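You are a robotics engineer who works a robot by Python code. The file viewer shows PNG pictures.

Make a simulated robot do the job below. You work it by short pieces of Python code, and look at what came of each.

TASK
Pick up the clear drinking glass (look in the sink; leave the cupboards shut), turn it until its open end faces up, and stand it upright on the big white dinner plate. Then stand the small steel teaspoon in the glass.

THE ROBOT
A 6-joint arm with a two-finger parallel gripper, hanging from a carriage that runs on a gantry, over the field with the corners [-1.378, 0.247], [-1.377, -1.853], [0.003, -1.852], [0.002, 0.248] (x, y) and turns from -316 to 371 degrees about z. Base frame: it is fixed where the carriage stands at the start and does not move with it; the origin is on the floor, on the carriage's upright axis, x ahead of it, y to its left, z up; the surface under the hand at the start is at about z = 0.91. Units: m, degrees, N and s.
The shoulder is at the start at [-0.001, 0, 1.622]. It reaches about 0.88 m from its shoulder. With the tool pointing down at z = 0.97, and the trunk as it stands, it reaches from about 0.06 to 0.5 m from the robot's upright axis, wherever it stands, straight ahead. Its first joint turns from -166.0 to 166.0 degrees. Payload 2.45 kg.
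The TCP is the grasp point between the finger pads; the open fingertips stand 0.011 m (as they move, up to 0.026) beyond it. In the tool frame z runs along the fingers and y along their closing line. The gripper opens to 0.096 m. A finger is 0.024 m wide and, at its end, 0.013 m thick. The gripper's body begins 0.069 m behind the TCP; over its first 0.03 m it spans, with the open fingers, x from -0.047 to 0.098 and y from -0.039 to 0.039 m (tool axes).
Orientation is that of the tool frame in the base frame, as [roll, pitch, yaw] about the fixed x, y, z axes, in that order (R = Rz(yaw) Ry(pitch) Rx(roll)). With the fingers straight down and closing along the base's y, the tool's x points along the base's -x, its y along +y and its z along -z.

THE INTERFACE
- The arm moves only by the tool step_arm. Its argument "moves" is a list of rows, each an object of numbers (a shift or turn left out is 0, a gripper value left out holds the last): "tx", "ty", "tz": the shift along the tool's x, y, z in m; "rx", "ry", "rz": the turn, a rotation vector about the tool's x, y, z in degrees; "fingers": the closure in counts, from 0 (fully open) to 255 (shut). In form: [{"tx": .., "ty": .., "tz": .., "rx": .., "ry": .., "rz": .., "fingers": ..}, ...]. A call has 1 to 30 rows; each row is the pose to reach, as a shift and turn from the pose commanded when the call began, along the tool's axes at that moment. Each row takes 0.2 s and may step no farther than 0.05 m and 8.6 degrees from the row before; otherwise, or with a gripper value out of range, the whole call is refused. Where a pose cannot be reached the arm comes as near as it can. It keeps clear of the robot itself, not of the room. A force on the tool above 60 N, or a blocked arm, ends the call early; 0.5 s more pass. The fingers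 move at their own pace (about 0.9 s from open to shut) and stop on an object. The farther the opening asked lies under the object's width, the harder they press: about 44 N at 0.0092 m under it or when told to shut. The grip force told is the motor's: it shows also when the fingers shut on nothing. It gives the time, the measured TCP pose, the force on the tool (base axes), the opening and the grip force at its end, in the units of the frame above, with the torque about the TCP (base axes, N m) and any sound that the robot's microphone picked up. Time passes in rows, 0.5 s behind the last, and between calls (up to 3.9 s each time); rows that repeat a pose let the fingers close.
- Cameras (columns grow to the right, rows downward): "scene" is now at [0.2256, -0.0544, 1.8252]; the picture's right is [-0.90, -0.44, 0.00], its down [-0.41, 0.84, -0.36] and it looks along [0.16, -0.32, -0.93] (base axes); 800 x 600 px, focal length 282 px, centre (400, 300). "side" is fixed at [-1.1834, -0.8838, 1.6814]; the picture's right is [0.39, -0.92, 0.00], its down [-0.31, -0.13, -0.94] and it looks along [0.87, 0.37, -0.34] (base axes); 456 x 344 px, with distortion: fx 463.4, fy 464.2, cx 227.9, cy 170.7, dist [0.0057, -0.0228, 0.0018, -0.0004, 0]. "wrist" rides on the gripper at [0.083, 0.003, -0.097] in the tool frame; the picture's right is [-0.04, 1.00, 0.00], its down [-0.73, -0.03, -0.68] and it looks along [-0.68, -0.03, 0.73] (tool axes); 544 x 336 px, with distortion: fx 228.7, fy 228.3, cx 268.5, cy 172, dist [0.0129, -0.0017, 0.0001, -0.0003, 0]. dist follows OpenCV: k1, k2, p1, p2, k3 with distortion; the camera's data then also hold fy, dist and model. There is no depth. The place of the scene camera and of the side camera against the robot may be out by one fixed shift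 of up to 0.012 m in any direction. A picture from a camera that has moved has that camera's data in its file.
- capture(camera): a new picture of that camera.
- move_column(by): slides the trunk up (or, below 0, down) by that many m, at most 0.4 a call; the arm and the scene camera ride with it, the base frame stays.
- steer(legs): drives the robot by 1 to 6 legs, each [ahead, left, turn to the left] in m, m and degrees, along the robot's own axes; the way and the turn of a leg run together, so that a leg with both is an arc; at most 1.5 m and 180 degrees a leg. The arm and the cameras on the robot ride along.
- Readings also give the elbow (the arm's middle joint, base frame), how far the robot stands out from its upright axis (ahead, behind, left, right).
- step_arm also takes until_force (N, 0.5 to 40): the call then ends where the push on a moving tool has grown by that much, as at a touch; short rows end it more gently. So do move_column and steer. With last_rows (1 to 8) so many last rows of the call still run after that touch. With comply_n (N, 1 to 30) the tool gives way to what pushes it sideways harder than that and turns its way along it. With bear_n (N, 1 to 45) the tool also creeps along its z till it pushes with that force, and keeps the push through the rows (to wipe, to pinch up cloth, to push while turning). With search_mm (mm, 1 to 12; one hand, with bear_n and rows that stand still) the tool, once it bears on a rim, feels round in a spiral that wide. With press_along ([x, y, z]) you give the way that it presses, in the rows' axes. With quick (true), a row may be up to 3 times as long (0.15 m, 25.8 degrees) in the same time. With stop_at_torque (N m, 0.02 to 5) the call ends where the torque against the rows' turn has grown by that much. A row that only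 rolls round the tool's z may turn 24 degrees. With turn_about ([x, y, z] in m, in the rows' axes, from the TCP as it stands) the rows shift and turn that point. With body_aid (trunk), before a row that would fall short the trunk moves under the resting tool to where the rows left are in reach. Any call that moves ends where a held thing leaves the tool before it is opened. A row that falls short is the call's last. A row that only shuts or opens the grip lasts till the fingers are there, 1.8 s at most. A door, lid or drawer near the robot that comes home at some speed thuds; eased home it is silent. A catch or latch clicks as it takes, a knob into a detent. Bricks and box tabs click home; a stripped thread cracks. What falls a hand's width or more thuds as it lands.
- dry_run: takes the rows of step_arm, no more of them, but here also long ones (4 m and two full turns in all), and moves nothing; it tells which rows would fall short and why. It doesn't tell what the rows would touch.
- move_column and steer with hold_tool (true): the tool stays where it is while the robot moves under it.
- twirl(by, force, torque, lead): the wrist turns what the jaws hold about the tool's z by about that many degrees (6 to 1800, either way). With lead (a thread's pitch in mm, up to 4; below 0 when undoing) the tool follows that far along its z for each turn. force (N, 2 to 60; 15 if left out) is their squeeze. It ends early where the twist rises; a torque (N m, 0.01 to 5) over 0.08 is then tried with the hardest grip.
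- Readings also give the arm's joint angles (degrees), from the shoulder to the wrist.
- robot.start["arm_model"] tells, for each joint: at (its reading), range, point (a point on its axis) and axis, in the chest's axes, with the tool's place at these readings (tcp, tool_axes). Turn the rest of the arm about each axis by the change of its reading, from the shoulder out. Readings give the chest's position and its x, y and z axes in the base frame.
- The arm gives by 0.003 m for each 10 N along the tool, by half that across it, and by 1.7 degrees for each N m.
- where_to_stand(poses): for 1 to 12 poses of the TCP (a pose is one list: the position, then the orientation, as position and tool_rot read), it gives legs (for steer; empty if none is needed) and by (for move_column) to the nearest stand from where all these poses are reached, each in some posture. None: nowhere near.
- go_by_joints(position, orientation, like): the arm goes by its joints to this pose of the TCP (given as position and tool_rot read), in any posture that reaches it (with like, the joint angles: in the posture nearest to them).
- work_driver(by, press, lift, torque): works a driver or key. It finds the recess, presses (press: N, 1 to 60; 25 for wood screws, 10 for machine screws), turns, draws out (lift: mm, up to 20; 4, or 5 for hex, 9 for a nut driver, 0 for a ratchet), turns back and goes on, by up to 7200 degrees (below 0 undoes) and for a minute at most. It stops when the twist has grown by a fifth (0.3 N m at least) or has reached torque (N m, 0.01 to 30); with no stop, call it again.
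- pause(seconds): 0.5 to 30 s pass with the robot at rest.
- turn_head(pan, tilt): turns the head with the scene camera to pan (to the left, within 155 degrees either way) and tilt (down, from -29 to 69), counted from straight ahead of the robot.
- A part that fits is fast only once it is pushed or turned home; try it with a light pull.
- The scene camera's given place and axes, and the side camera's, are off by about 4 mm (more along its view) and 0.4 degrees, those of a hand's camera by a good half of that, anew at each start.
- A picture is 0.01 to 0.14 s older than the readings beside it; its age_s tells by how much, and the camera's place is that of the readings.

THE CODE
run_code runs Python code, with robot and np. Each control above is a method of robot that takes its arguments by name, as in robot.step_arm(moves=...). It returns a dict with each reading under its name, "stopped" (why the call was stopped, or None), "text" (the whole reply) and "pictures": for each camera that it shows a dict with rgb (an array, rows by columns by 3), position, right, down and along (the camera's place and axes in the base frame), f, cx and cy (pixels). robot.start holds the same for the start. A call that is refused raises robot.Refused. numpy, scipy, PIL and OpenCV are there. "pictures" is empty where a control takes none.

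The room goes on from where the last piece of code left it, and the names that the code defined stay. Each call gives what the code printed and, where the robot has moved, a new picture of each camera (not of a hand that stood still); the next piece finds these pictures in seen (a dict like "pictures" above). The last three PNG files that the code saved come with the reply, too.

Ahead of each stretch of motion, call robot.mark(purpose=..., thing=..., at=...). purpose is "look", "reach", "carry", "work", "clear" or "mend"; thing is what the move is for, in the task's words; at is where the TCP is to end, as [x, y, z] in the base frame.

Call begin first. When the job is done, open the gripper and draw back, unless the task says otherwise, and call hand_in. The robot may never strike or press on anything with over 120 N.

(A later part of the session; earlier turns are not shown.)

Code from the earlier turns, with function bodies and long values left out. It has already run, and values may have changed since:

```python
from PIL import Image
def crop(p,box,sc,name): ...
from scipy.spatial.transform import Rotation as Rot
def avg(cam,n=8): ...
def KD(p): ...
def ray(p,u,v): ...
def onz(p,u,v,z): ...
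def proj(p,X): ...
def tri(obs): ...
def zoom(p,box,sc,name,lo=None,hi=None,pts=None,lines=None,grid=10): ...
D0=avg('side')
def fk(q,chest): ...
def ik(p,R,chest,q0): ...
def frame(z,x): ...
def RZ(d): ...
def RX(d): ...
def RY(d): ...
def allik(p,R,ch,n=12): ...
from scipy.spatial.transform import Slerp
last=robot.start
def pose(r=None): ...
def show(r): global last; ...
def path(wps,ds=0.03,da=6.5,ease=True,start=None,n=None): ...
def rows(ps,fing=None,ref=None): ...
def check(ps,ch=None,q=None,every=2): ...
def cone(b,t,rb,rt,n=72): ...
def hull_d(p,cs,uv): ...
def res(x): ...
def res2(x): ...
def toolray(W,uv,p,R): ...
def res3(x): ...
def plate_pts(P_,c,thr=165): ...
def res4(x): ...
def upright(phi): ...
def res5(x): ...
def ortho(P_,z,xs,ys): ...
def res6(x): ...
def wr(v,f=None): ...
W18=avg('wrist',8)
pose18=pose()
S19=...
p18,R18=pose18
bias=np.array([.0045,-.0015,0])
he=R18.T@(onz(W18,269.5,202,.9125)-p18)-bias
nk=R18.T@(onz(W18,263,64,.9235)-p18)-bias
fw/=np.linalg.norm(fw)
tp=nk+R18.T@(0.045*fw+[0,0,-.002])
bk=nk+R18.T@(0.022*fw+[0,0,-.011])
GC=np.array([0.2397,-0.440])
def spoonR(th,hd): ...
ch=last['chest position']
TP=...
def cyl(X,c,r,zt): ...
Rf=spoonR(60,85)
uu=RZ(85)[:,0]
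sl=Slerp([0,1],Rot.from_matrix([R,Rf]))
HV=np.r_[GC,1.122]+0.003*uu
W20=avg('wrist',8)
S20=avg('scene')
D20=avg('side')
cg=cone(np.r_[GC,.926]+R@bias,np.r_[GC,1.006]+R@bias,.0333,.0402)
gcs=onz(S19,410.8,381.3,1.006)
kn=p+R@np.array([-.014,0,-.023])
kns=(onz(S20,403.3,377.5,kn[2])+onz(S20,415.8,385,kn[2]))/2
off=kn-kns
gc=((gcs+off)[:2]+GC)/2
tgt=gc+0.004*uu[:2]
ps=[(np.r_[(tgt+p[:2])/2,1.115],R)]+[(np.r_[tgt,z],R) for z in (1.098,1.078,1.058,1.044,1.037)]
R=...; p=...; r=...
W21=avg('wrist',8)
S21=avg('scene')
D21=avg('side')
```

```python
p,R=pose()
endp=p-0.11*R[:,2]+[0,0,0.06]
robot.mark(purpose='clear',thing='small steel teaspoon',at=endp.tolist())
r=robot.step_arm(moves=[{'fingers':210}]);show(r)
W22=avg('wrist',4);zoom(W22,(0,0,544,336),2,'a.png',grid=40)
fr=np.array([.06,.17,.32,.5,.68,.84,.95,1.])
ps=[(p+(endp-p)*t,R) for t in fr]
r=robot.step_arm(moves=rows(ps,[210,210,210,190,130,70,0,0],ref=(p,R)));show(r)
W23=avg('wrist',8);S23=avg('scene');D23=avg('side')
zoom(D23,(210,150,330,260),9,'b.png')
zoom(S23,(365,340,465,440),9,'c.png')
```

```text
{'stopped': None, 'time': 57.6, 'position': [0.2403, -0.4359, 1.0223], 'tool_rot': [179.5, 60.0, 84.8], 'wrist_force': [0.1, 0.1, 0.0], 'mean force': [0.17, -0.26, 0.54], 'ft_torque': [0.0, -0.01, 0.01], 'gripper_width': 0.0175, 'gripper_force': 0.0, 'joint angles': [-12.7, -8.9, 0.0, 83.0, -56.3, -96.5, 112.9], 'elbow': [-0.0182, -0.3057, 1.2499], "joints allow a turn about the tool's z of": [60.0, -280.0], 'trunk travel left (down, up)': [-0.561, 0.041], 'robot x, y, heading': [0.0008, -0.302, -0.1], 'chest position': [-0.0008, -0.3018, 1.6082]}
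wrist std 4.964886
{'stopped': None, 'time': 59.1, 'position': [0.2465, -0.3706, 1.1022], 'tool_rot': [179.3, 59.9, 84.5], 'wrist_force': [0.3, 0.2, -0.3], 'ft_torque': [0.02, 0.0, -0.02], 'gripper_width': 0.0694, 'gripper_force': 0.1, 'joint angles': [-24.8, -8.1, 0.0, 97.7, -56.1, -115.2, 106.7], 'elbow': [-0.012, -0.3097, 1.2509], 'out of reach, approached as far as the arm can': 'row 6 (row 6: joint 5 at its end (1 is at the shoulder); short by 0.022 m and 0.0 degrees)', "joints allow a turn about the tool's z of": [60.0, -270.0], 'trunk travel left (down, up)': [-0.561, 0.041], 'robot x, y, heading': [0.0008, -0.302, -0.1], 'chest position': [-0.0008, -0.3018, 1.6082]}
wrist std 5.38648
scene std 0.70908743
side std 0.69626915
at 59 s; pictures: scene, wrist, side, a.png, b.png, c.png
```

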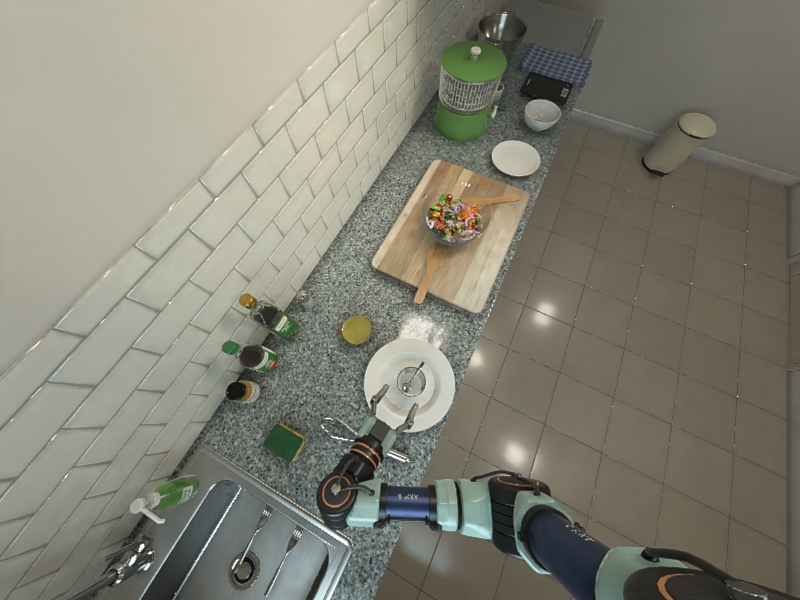

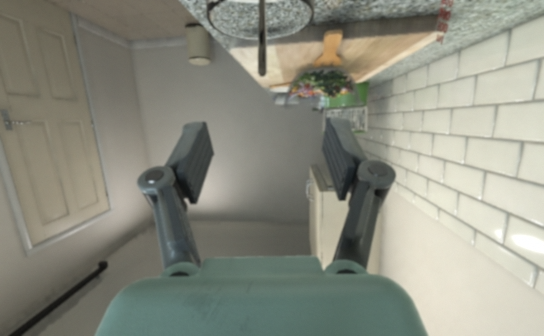

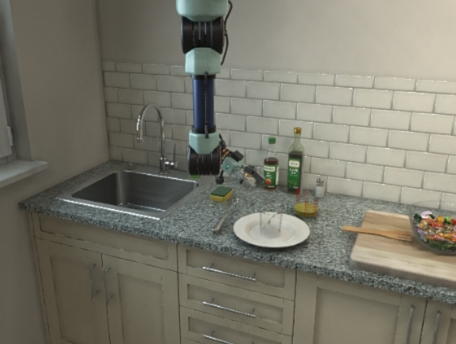

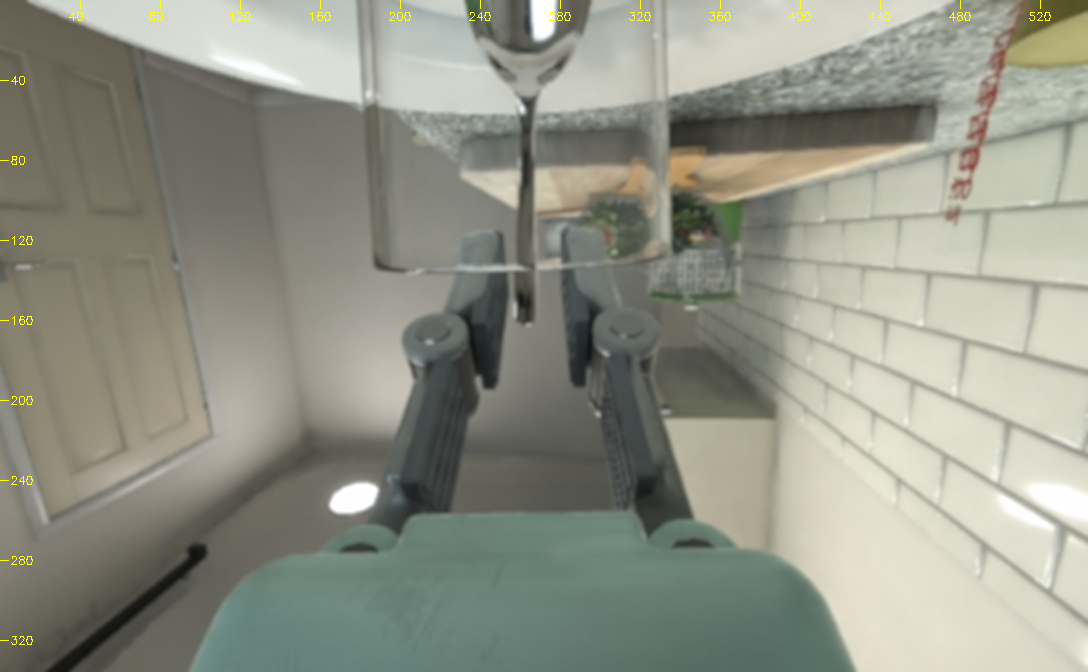

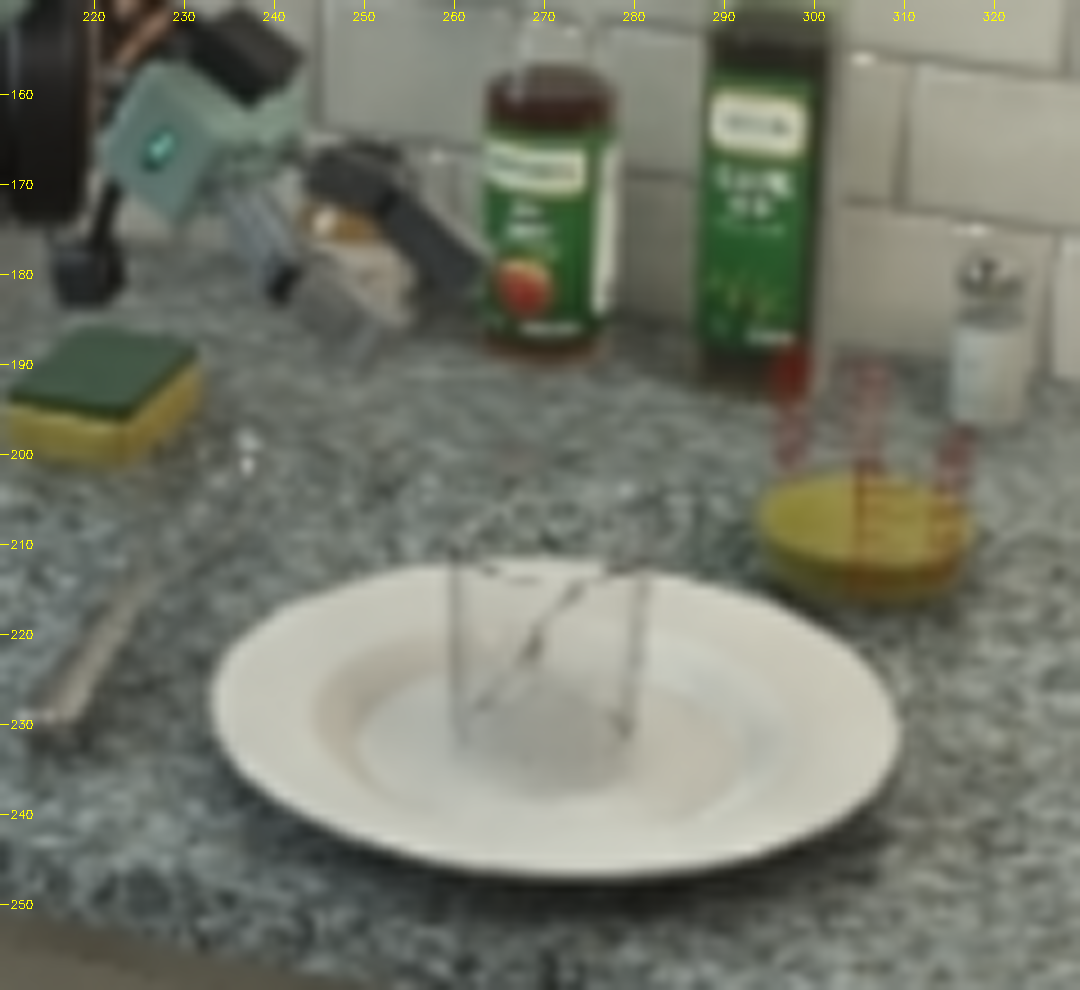

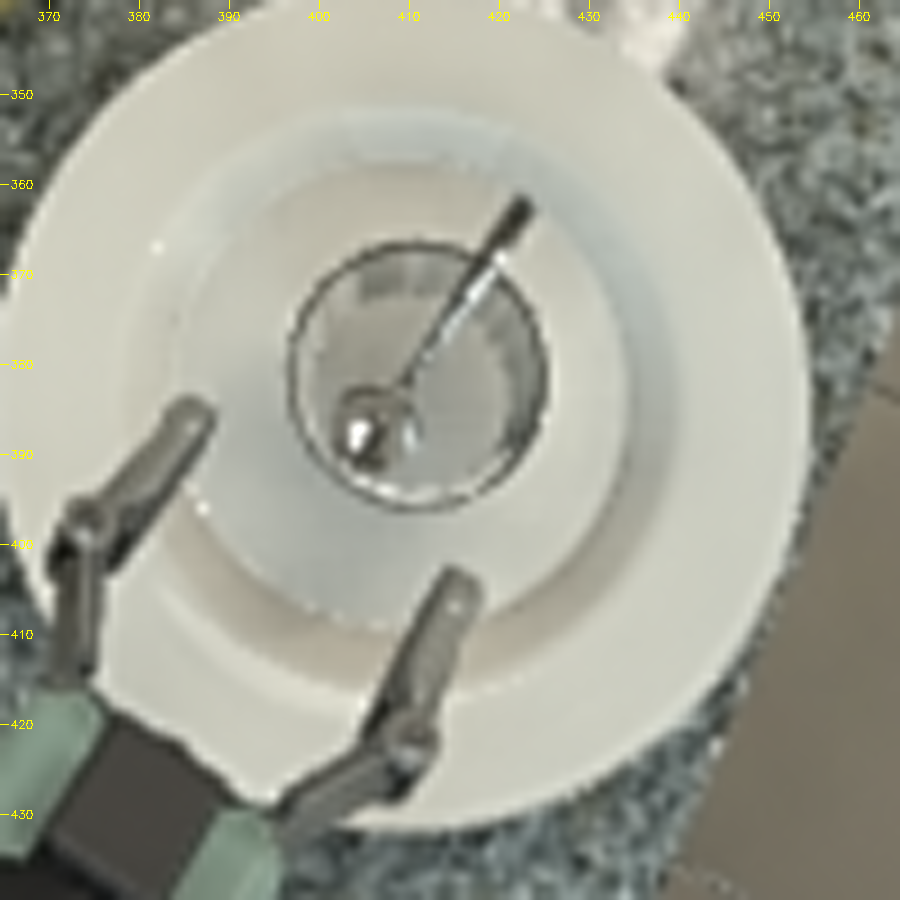

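```python
endp=np.array([0.225,-0.325,1.15])
ps=path([(endp,spoonR(52,98))],ds=0.02,da=5)
check(ps,every=1)
t=robot.dry_run(moves=rows(ps,0))['text'];print(t)
if 'every row is in reach' in t:
    robot.mark(purpose='clear',thing='small steel teaspoon',at=endp.tolist())
    show(robot.step_arm(moves=rows(ps,0)))
S24=avg('scene');D24=avg('side')
Image.fromarray(np.vstack([D0['rgb'][100:300],D24['rgb'][100:300],np.clip(np.abs(D24['f32']-D0['f32'])*4,0,255).astype(np.uint8)[100:300]])).resize((912,1200),Image.BICUBIC).save('a.png')
zoom(S24,(190,270,490,600),3,'b.png',grid=None)
print('forks',[onz(S24,*q,.735) for q in [(268,507),(300,526),(266,592)]])
```

```text
0 [ 0.245 -0.367  1.106] [ -26.   -9.    0.   99.  -56. -115.  106.] 0.0015 el [-0.018 -0.31   1.253] wr [ 0.256 -0.178  1.219]
1 [ 0.241 -0.359  1.115] [ -28.  -11.    0.  103.  -55. -115.  104.] 0.0045 el [-0.027 -0.316  1.254] wr [ 0.243 -0.174  1.232]
2 [ 0.236 -0.348  1.126] [ -30.  -13.    0.  109.  -54. -115.  102.] 0.0084 el [-0.038 -0.323  1.255] wr [ 0.227 -0.17   1.249]
3 [ 0.231 -0.337  1.137] [ -33.  -15.    0.  113.  -53. -115.  100.] 0.0122 el [-0.048 -0.332  1.257] wr [ 0.211 -0.167  1.265]
4 [ 0.227 -0.329  1.146] [ -34.  -16.    0.  117.  -53. -115.   99.] 0.0151 el [-0.054 -0.338  1.258] wr [ 0.199 -0.165  1.277]
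5 [ 0.225 -0.325  1.15 ] [ -35.  -17.    0.  118.  -52. -115.   98.] 0.0164 el [-0.056 -0.341  1.259] wr [ 0.193 -0.165  1.283]
would fall short: row 2, 3, 4, 5, 6 (row 2: joint 5 at its end (1 is at the shoulder); short by 0.014 m and 3.0 degrees; the last pose is in reach with the trunk moved by -0.5 m; with body_aid the robot looks for a place from which the rows are in reach)
scene std 0.70885485
side std 0.6957959
forks [array([0.4734, 0.089 , 0.735 ]), array([0.3545, 0.0851, 0.735 ]), array([0.3551, 0.2613, 0.735 ])]
at 59 s; pictures: scene, wrist, side, a.png, b.png
```

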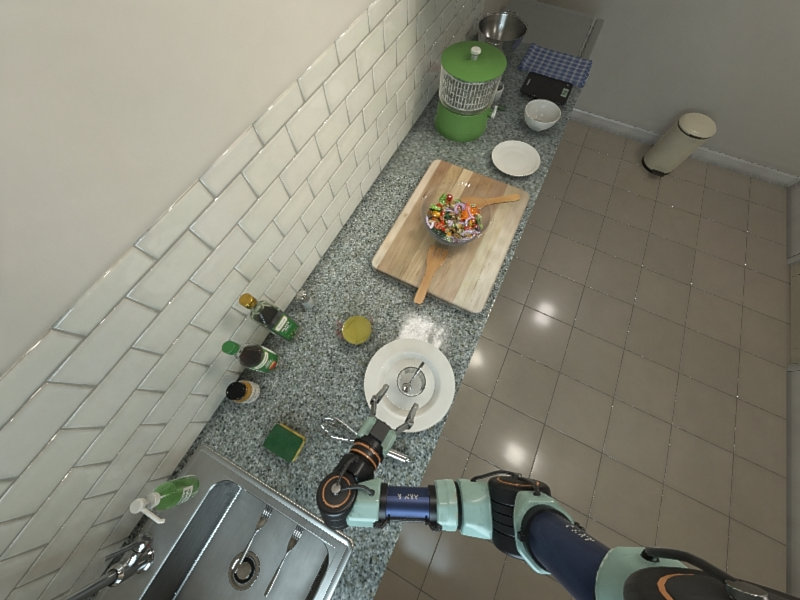

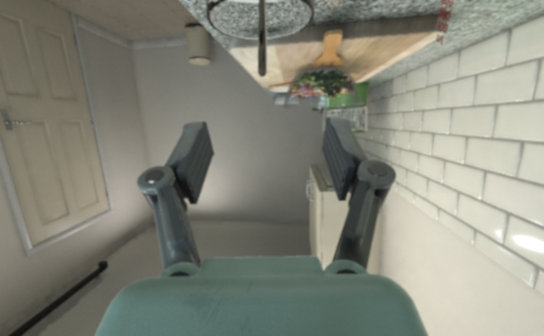

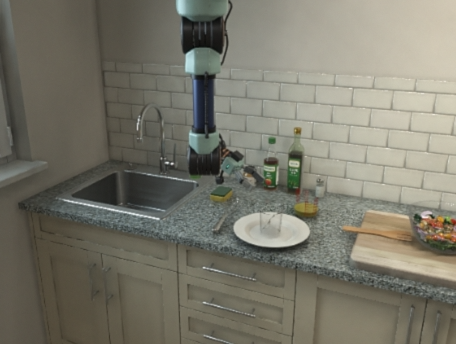

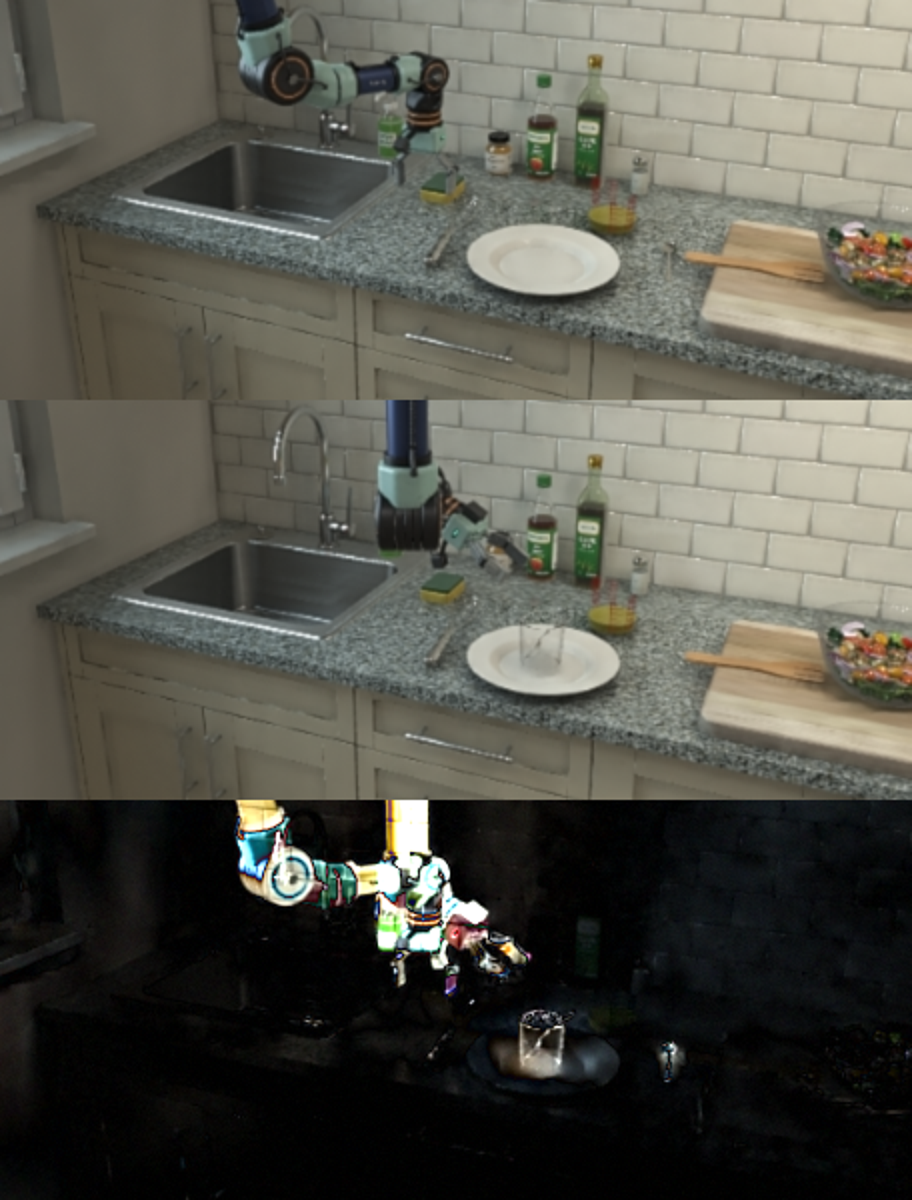

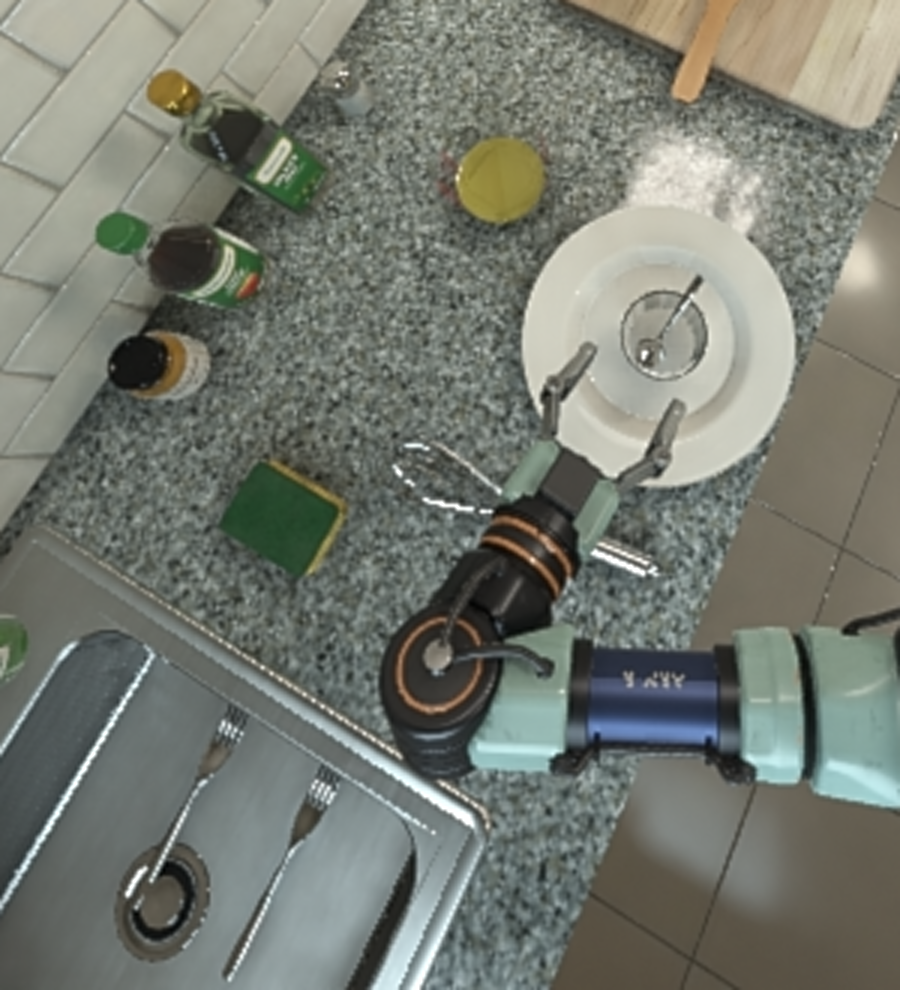

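```python
endp=np.array([0.14,-0.365,1.15])
ps=path([(endp,spoonR(50,100))],ds=0.025,da=5)
check(ps,every=1)
t=robot.dry_run(moves=rows(ps,0))['text'];print(t)
if 'every row is in reach' in t:
    robot.mark(purpose='clear',thing='small steel teaspoon',at=endp.tolist())
    show(robot.step_arm(moves=rows(ps,0)))
S25=avg('scene');D25=avg('side')
zoom(D25,(210,150,330,260),8,'a.png')
zoom(S25,(360,335,460,435),8,'b.png')
```

```text
0 [ 0.239 -0.37   1.105] [ -26.  -10.    0.  100.  -56. -115.  106.] 0.0008 el [-0.023 -0.312  1.253] wr [ 0.251 -0.181  1.219]
1 [ 0.224 -0.369  1.112] [ -27.  -13.    0.  106.  -55. -115.  105.] 0.0022 el [-0.043 -0.323  1.255] wr [ 0.229 -0.183  1.23 ]
2 [ 0.203 -0.368  1.122] [ -30.  -18.    0.  112.  -54. -115.  103.] 0.0042 el [-0.067 -0.34   1.261] wr [ 0.198 -0.188  1.245]
3 [ 0.183 -0.367  1.131] [ -32.  -23.    0.  118.  -52. -115.  103.] 0.0064 el [-0.09  -0.358  1.268] wr [ 0.169 -0.194  1.261]
4 [ 0.163 -0.366  1.14 ] [ -36.  -28.    0.  124.  -50. -115.  103.] 0.0091 el [-0.109 -0.379  1.278] wr [ 0.14  -0.201  1.276]
5 [ 0.147 -0.365  1.147] [ -38.  -32.    0.  128.  -48. -115.  104.] 0.0114 el [-0.122 -0.397  1.287] wr [ 0.119 -0.208  1.288]
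6 [ 0.14  -0.365  1.15 ] [ -40.  -33.    0.  130.  -47. -115.  105.] 0.0127 el [-0.127 -0.406  1.292] wr [ 0.109 -0.211  1.293]
would fall short: row 3, 4, 5, 6, 7 (row 3: joint 5 at its end (1 is at the shoulder); short by 0.023 m and 3.0 degrees; no clear posture reaches the last pose from here; it does with the tool turned by [15.0, 3.0, 0.0] degrees about the base axes; with body_aid the robot looks for a place from which the rows are in reach)
scene std 0.7091761
side std 0.6965103
at 59 s; pictures: scene, wrist, side, a.png, b.png
```

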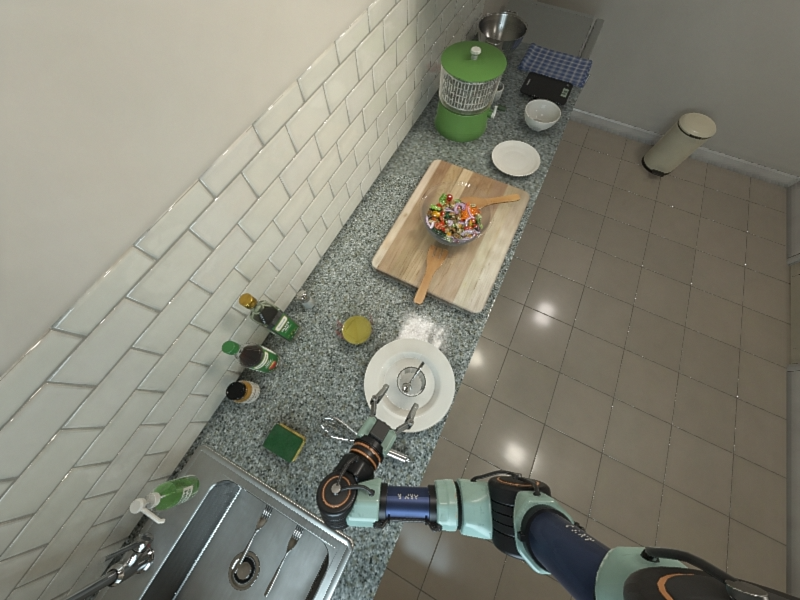

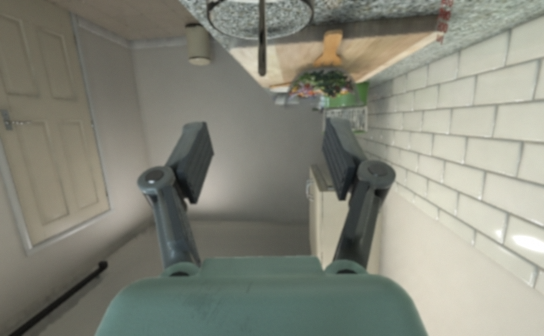

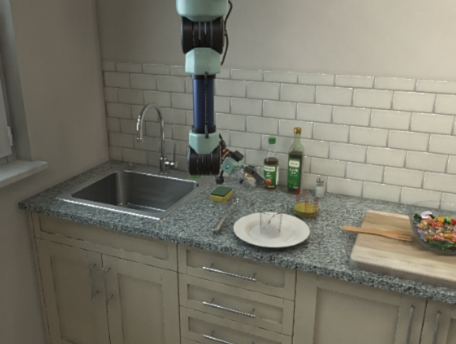

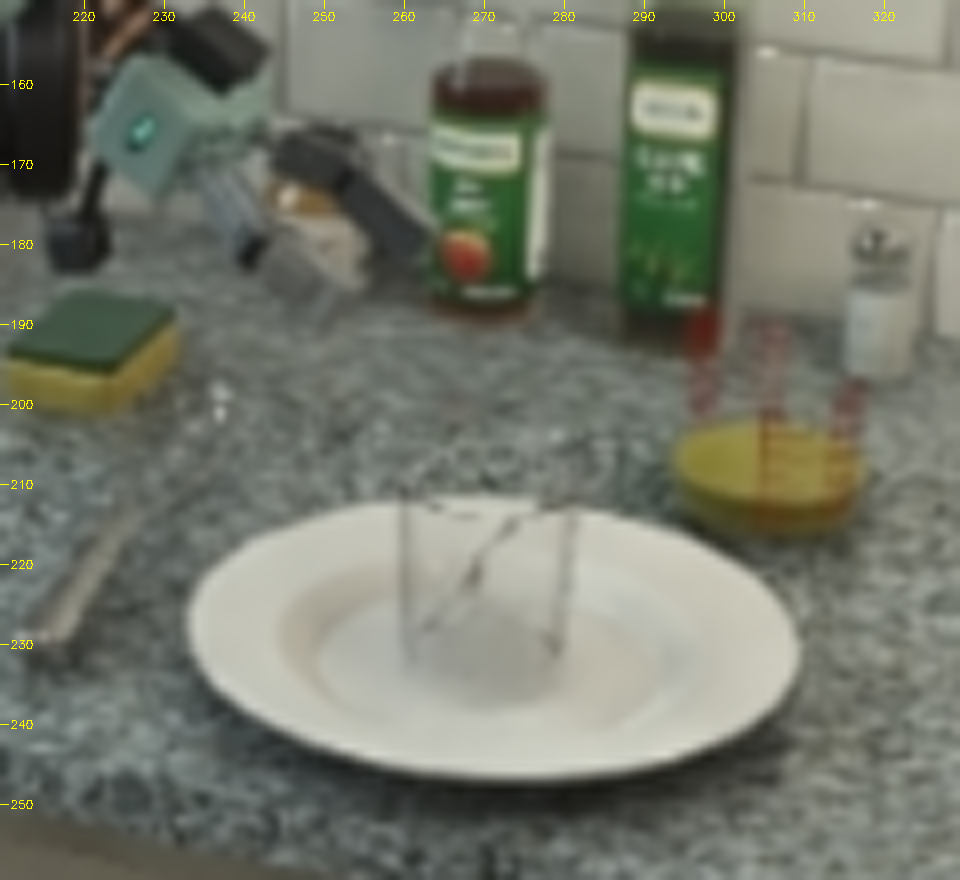

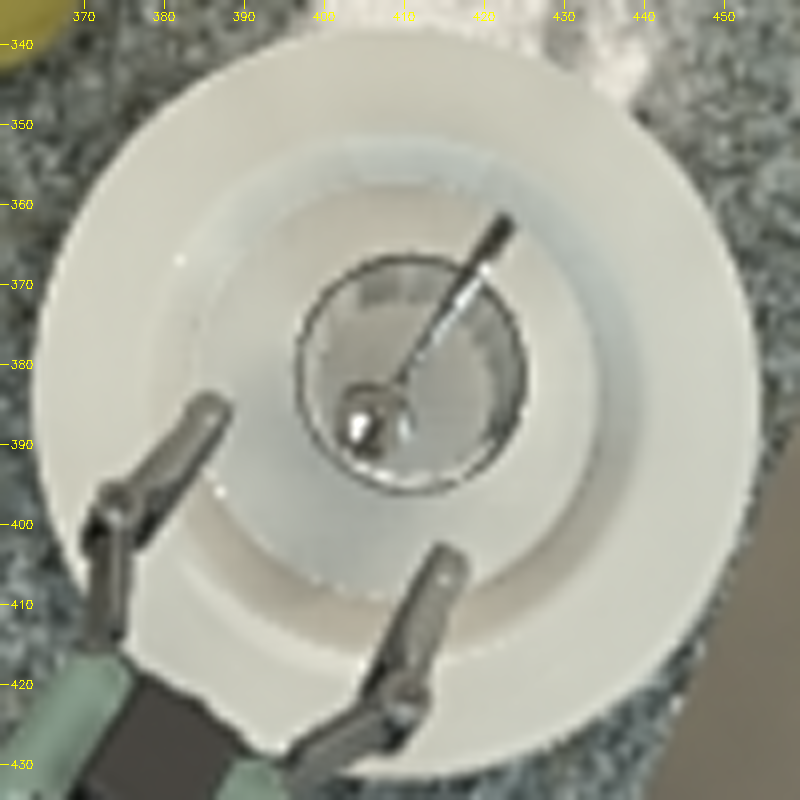

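```python
endp=np.array([0.235,-0.31,1.14])
ps=path([(endp,spoonR(58,115))],ds=0.02,da=6.5)
check(ps,every=1)
t=robot.dry_run(moves=rows(ps,0))['text'];print(t)
if 'every row is in reach' in t:
    robot.mark(purpose='clear',thing='small steel teaspoon',at=endp.tolist())
    show(robot.step_arm(moves=rows(ps,0)))
    S25=avg('scene');zoom(S25,(360,335,460,435),8,'b.png')
```

```text
0 [ 0.246 -0.367  1.105] [ -26.   -9.    0.   99.  -56. -115.  106.] 0.0 el [-0.018 -0.31   1.253] wr [ 0.255 -0.175  1.216]
1 [ 0.244 -0.358  1.11 ] [ -29.  -11.    0.  102.  -57. -114.  104.] 0.0 el [-0.026 -0.316  1.254] wr [ 0.239 -0.167  1.223]
2 [ 0.242 -0.346  1.117] [ -33.  -13.    0.  105.  -57. -114.  102.] 0.0 el [-0.037 -0.325  1.255] wr [ 0.218 -0.157  1.231]
3 [ 0.24  -0.334  1.125] [ -38.  -15.    0.  109.  -58. -113.  100.] 0.0 el [-0.045 -0.336  1.257] wr [ 0.197 -0.15   1.24 ]
4 [ 0.237 -0.323  1.132] [ -42.  -17.    0.  112.  -58. -112.   98.] 0.0 el [-0.052 -0.347  1.259] wr [ 0.177 -0.144  1.248]
5 [ 0.236 -0.314  1.137] [ -45.  -18.    0.  114.  -58. -111.   97.] 0.0 el [-0.056 -0.356  1.261] wr [ 0.162 -0.141  1.254]
6 [ 0.235 -0.31   1.14 ] [ -46.  -19.    0.  115.  -58. -111.   96.] 0.0 el [-0.057 -0.36   1.262] wr [ 0.156 -0.14   1.257]
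every row is in reach
{'stopped': None, 'time': 60.9, 'position': [0.2366, -0.3103, 1.1392], 'tool_rot': [-179.9, 57.7, 115.1], 'wrist_force': [-0.8, -0.3, -0.2], 'ft_torque': [0.02, 0.01, -0.04], 'gripper_width': 0.0963, 'gripper_force': 0.0, 'joint angles': [-45.5, -18.8, 0.0, 115.3, -57.9, -110.9, 95.6], 'elbow': [-0.0549, -0.3591, 1.2596], "joints allow a turn about the tool's z of": [70.0, -260.0], 'trunk travel left (down, up)': [-0.561, 0.041], 'robot x, y, heading': [0.0008, -0.302, -0.1], 'chest position': [-0.0008, -0.3018, 1.6082]}
scene std 0.70882183
at 61 s; pictures: scene, wrist, side, b.png
```

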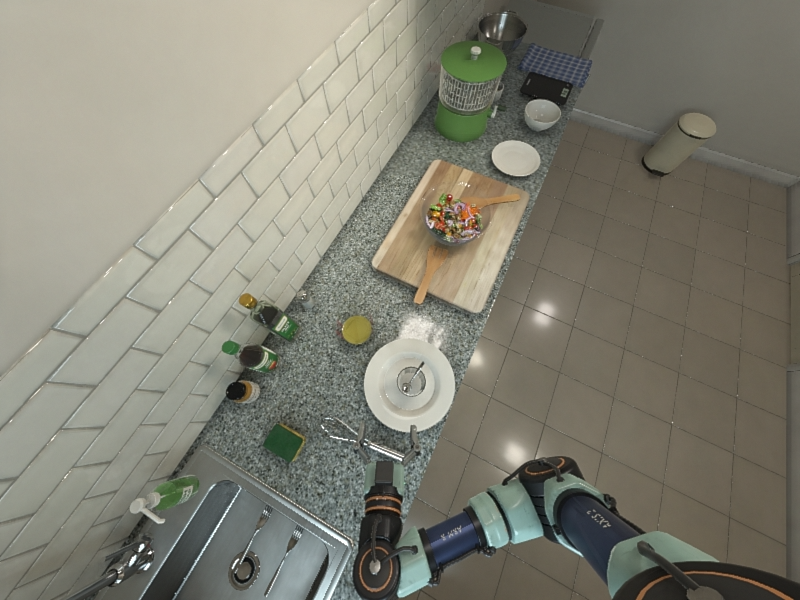

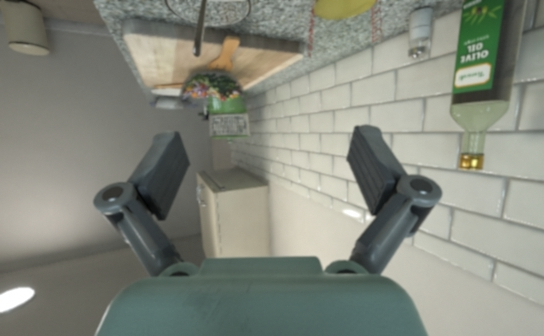

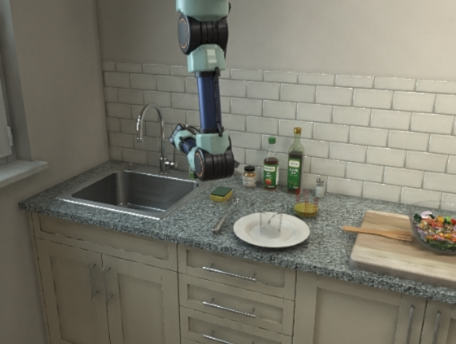

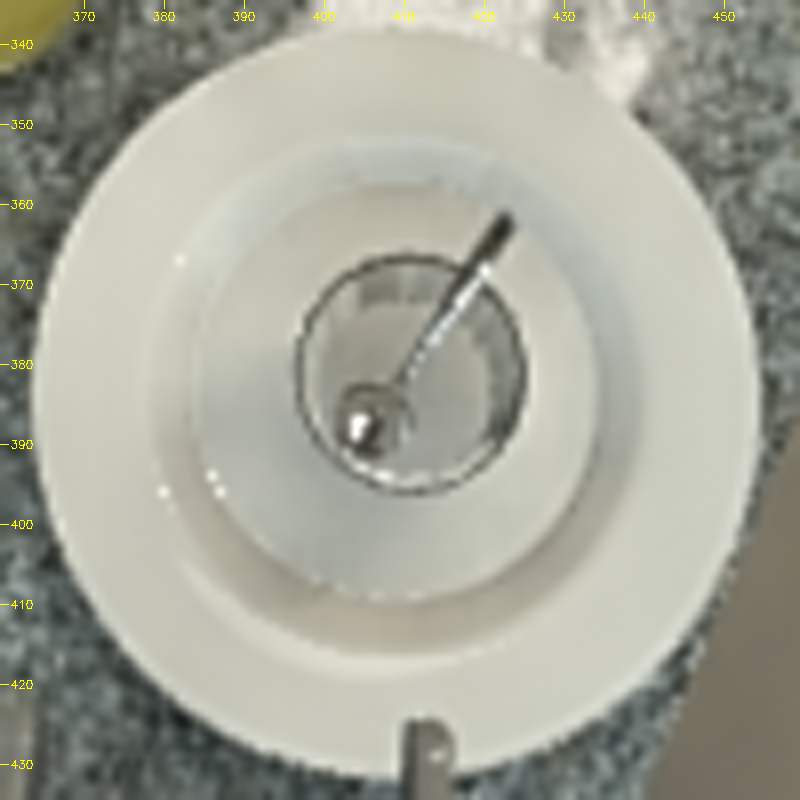

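Request:
hand_in()

```text
Handed in.
```

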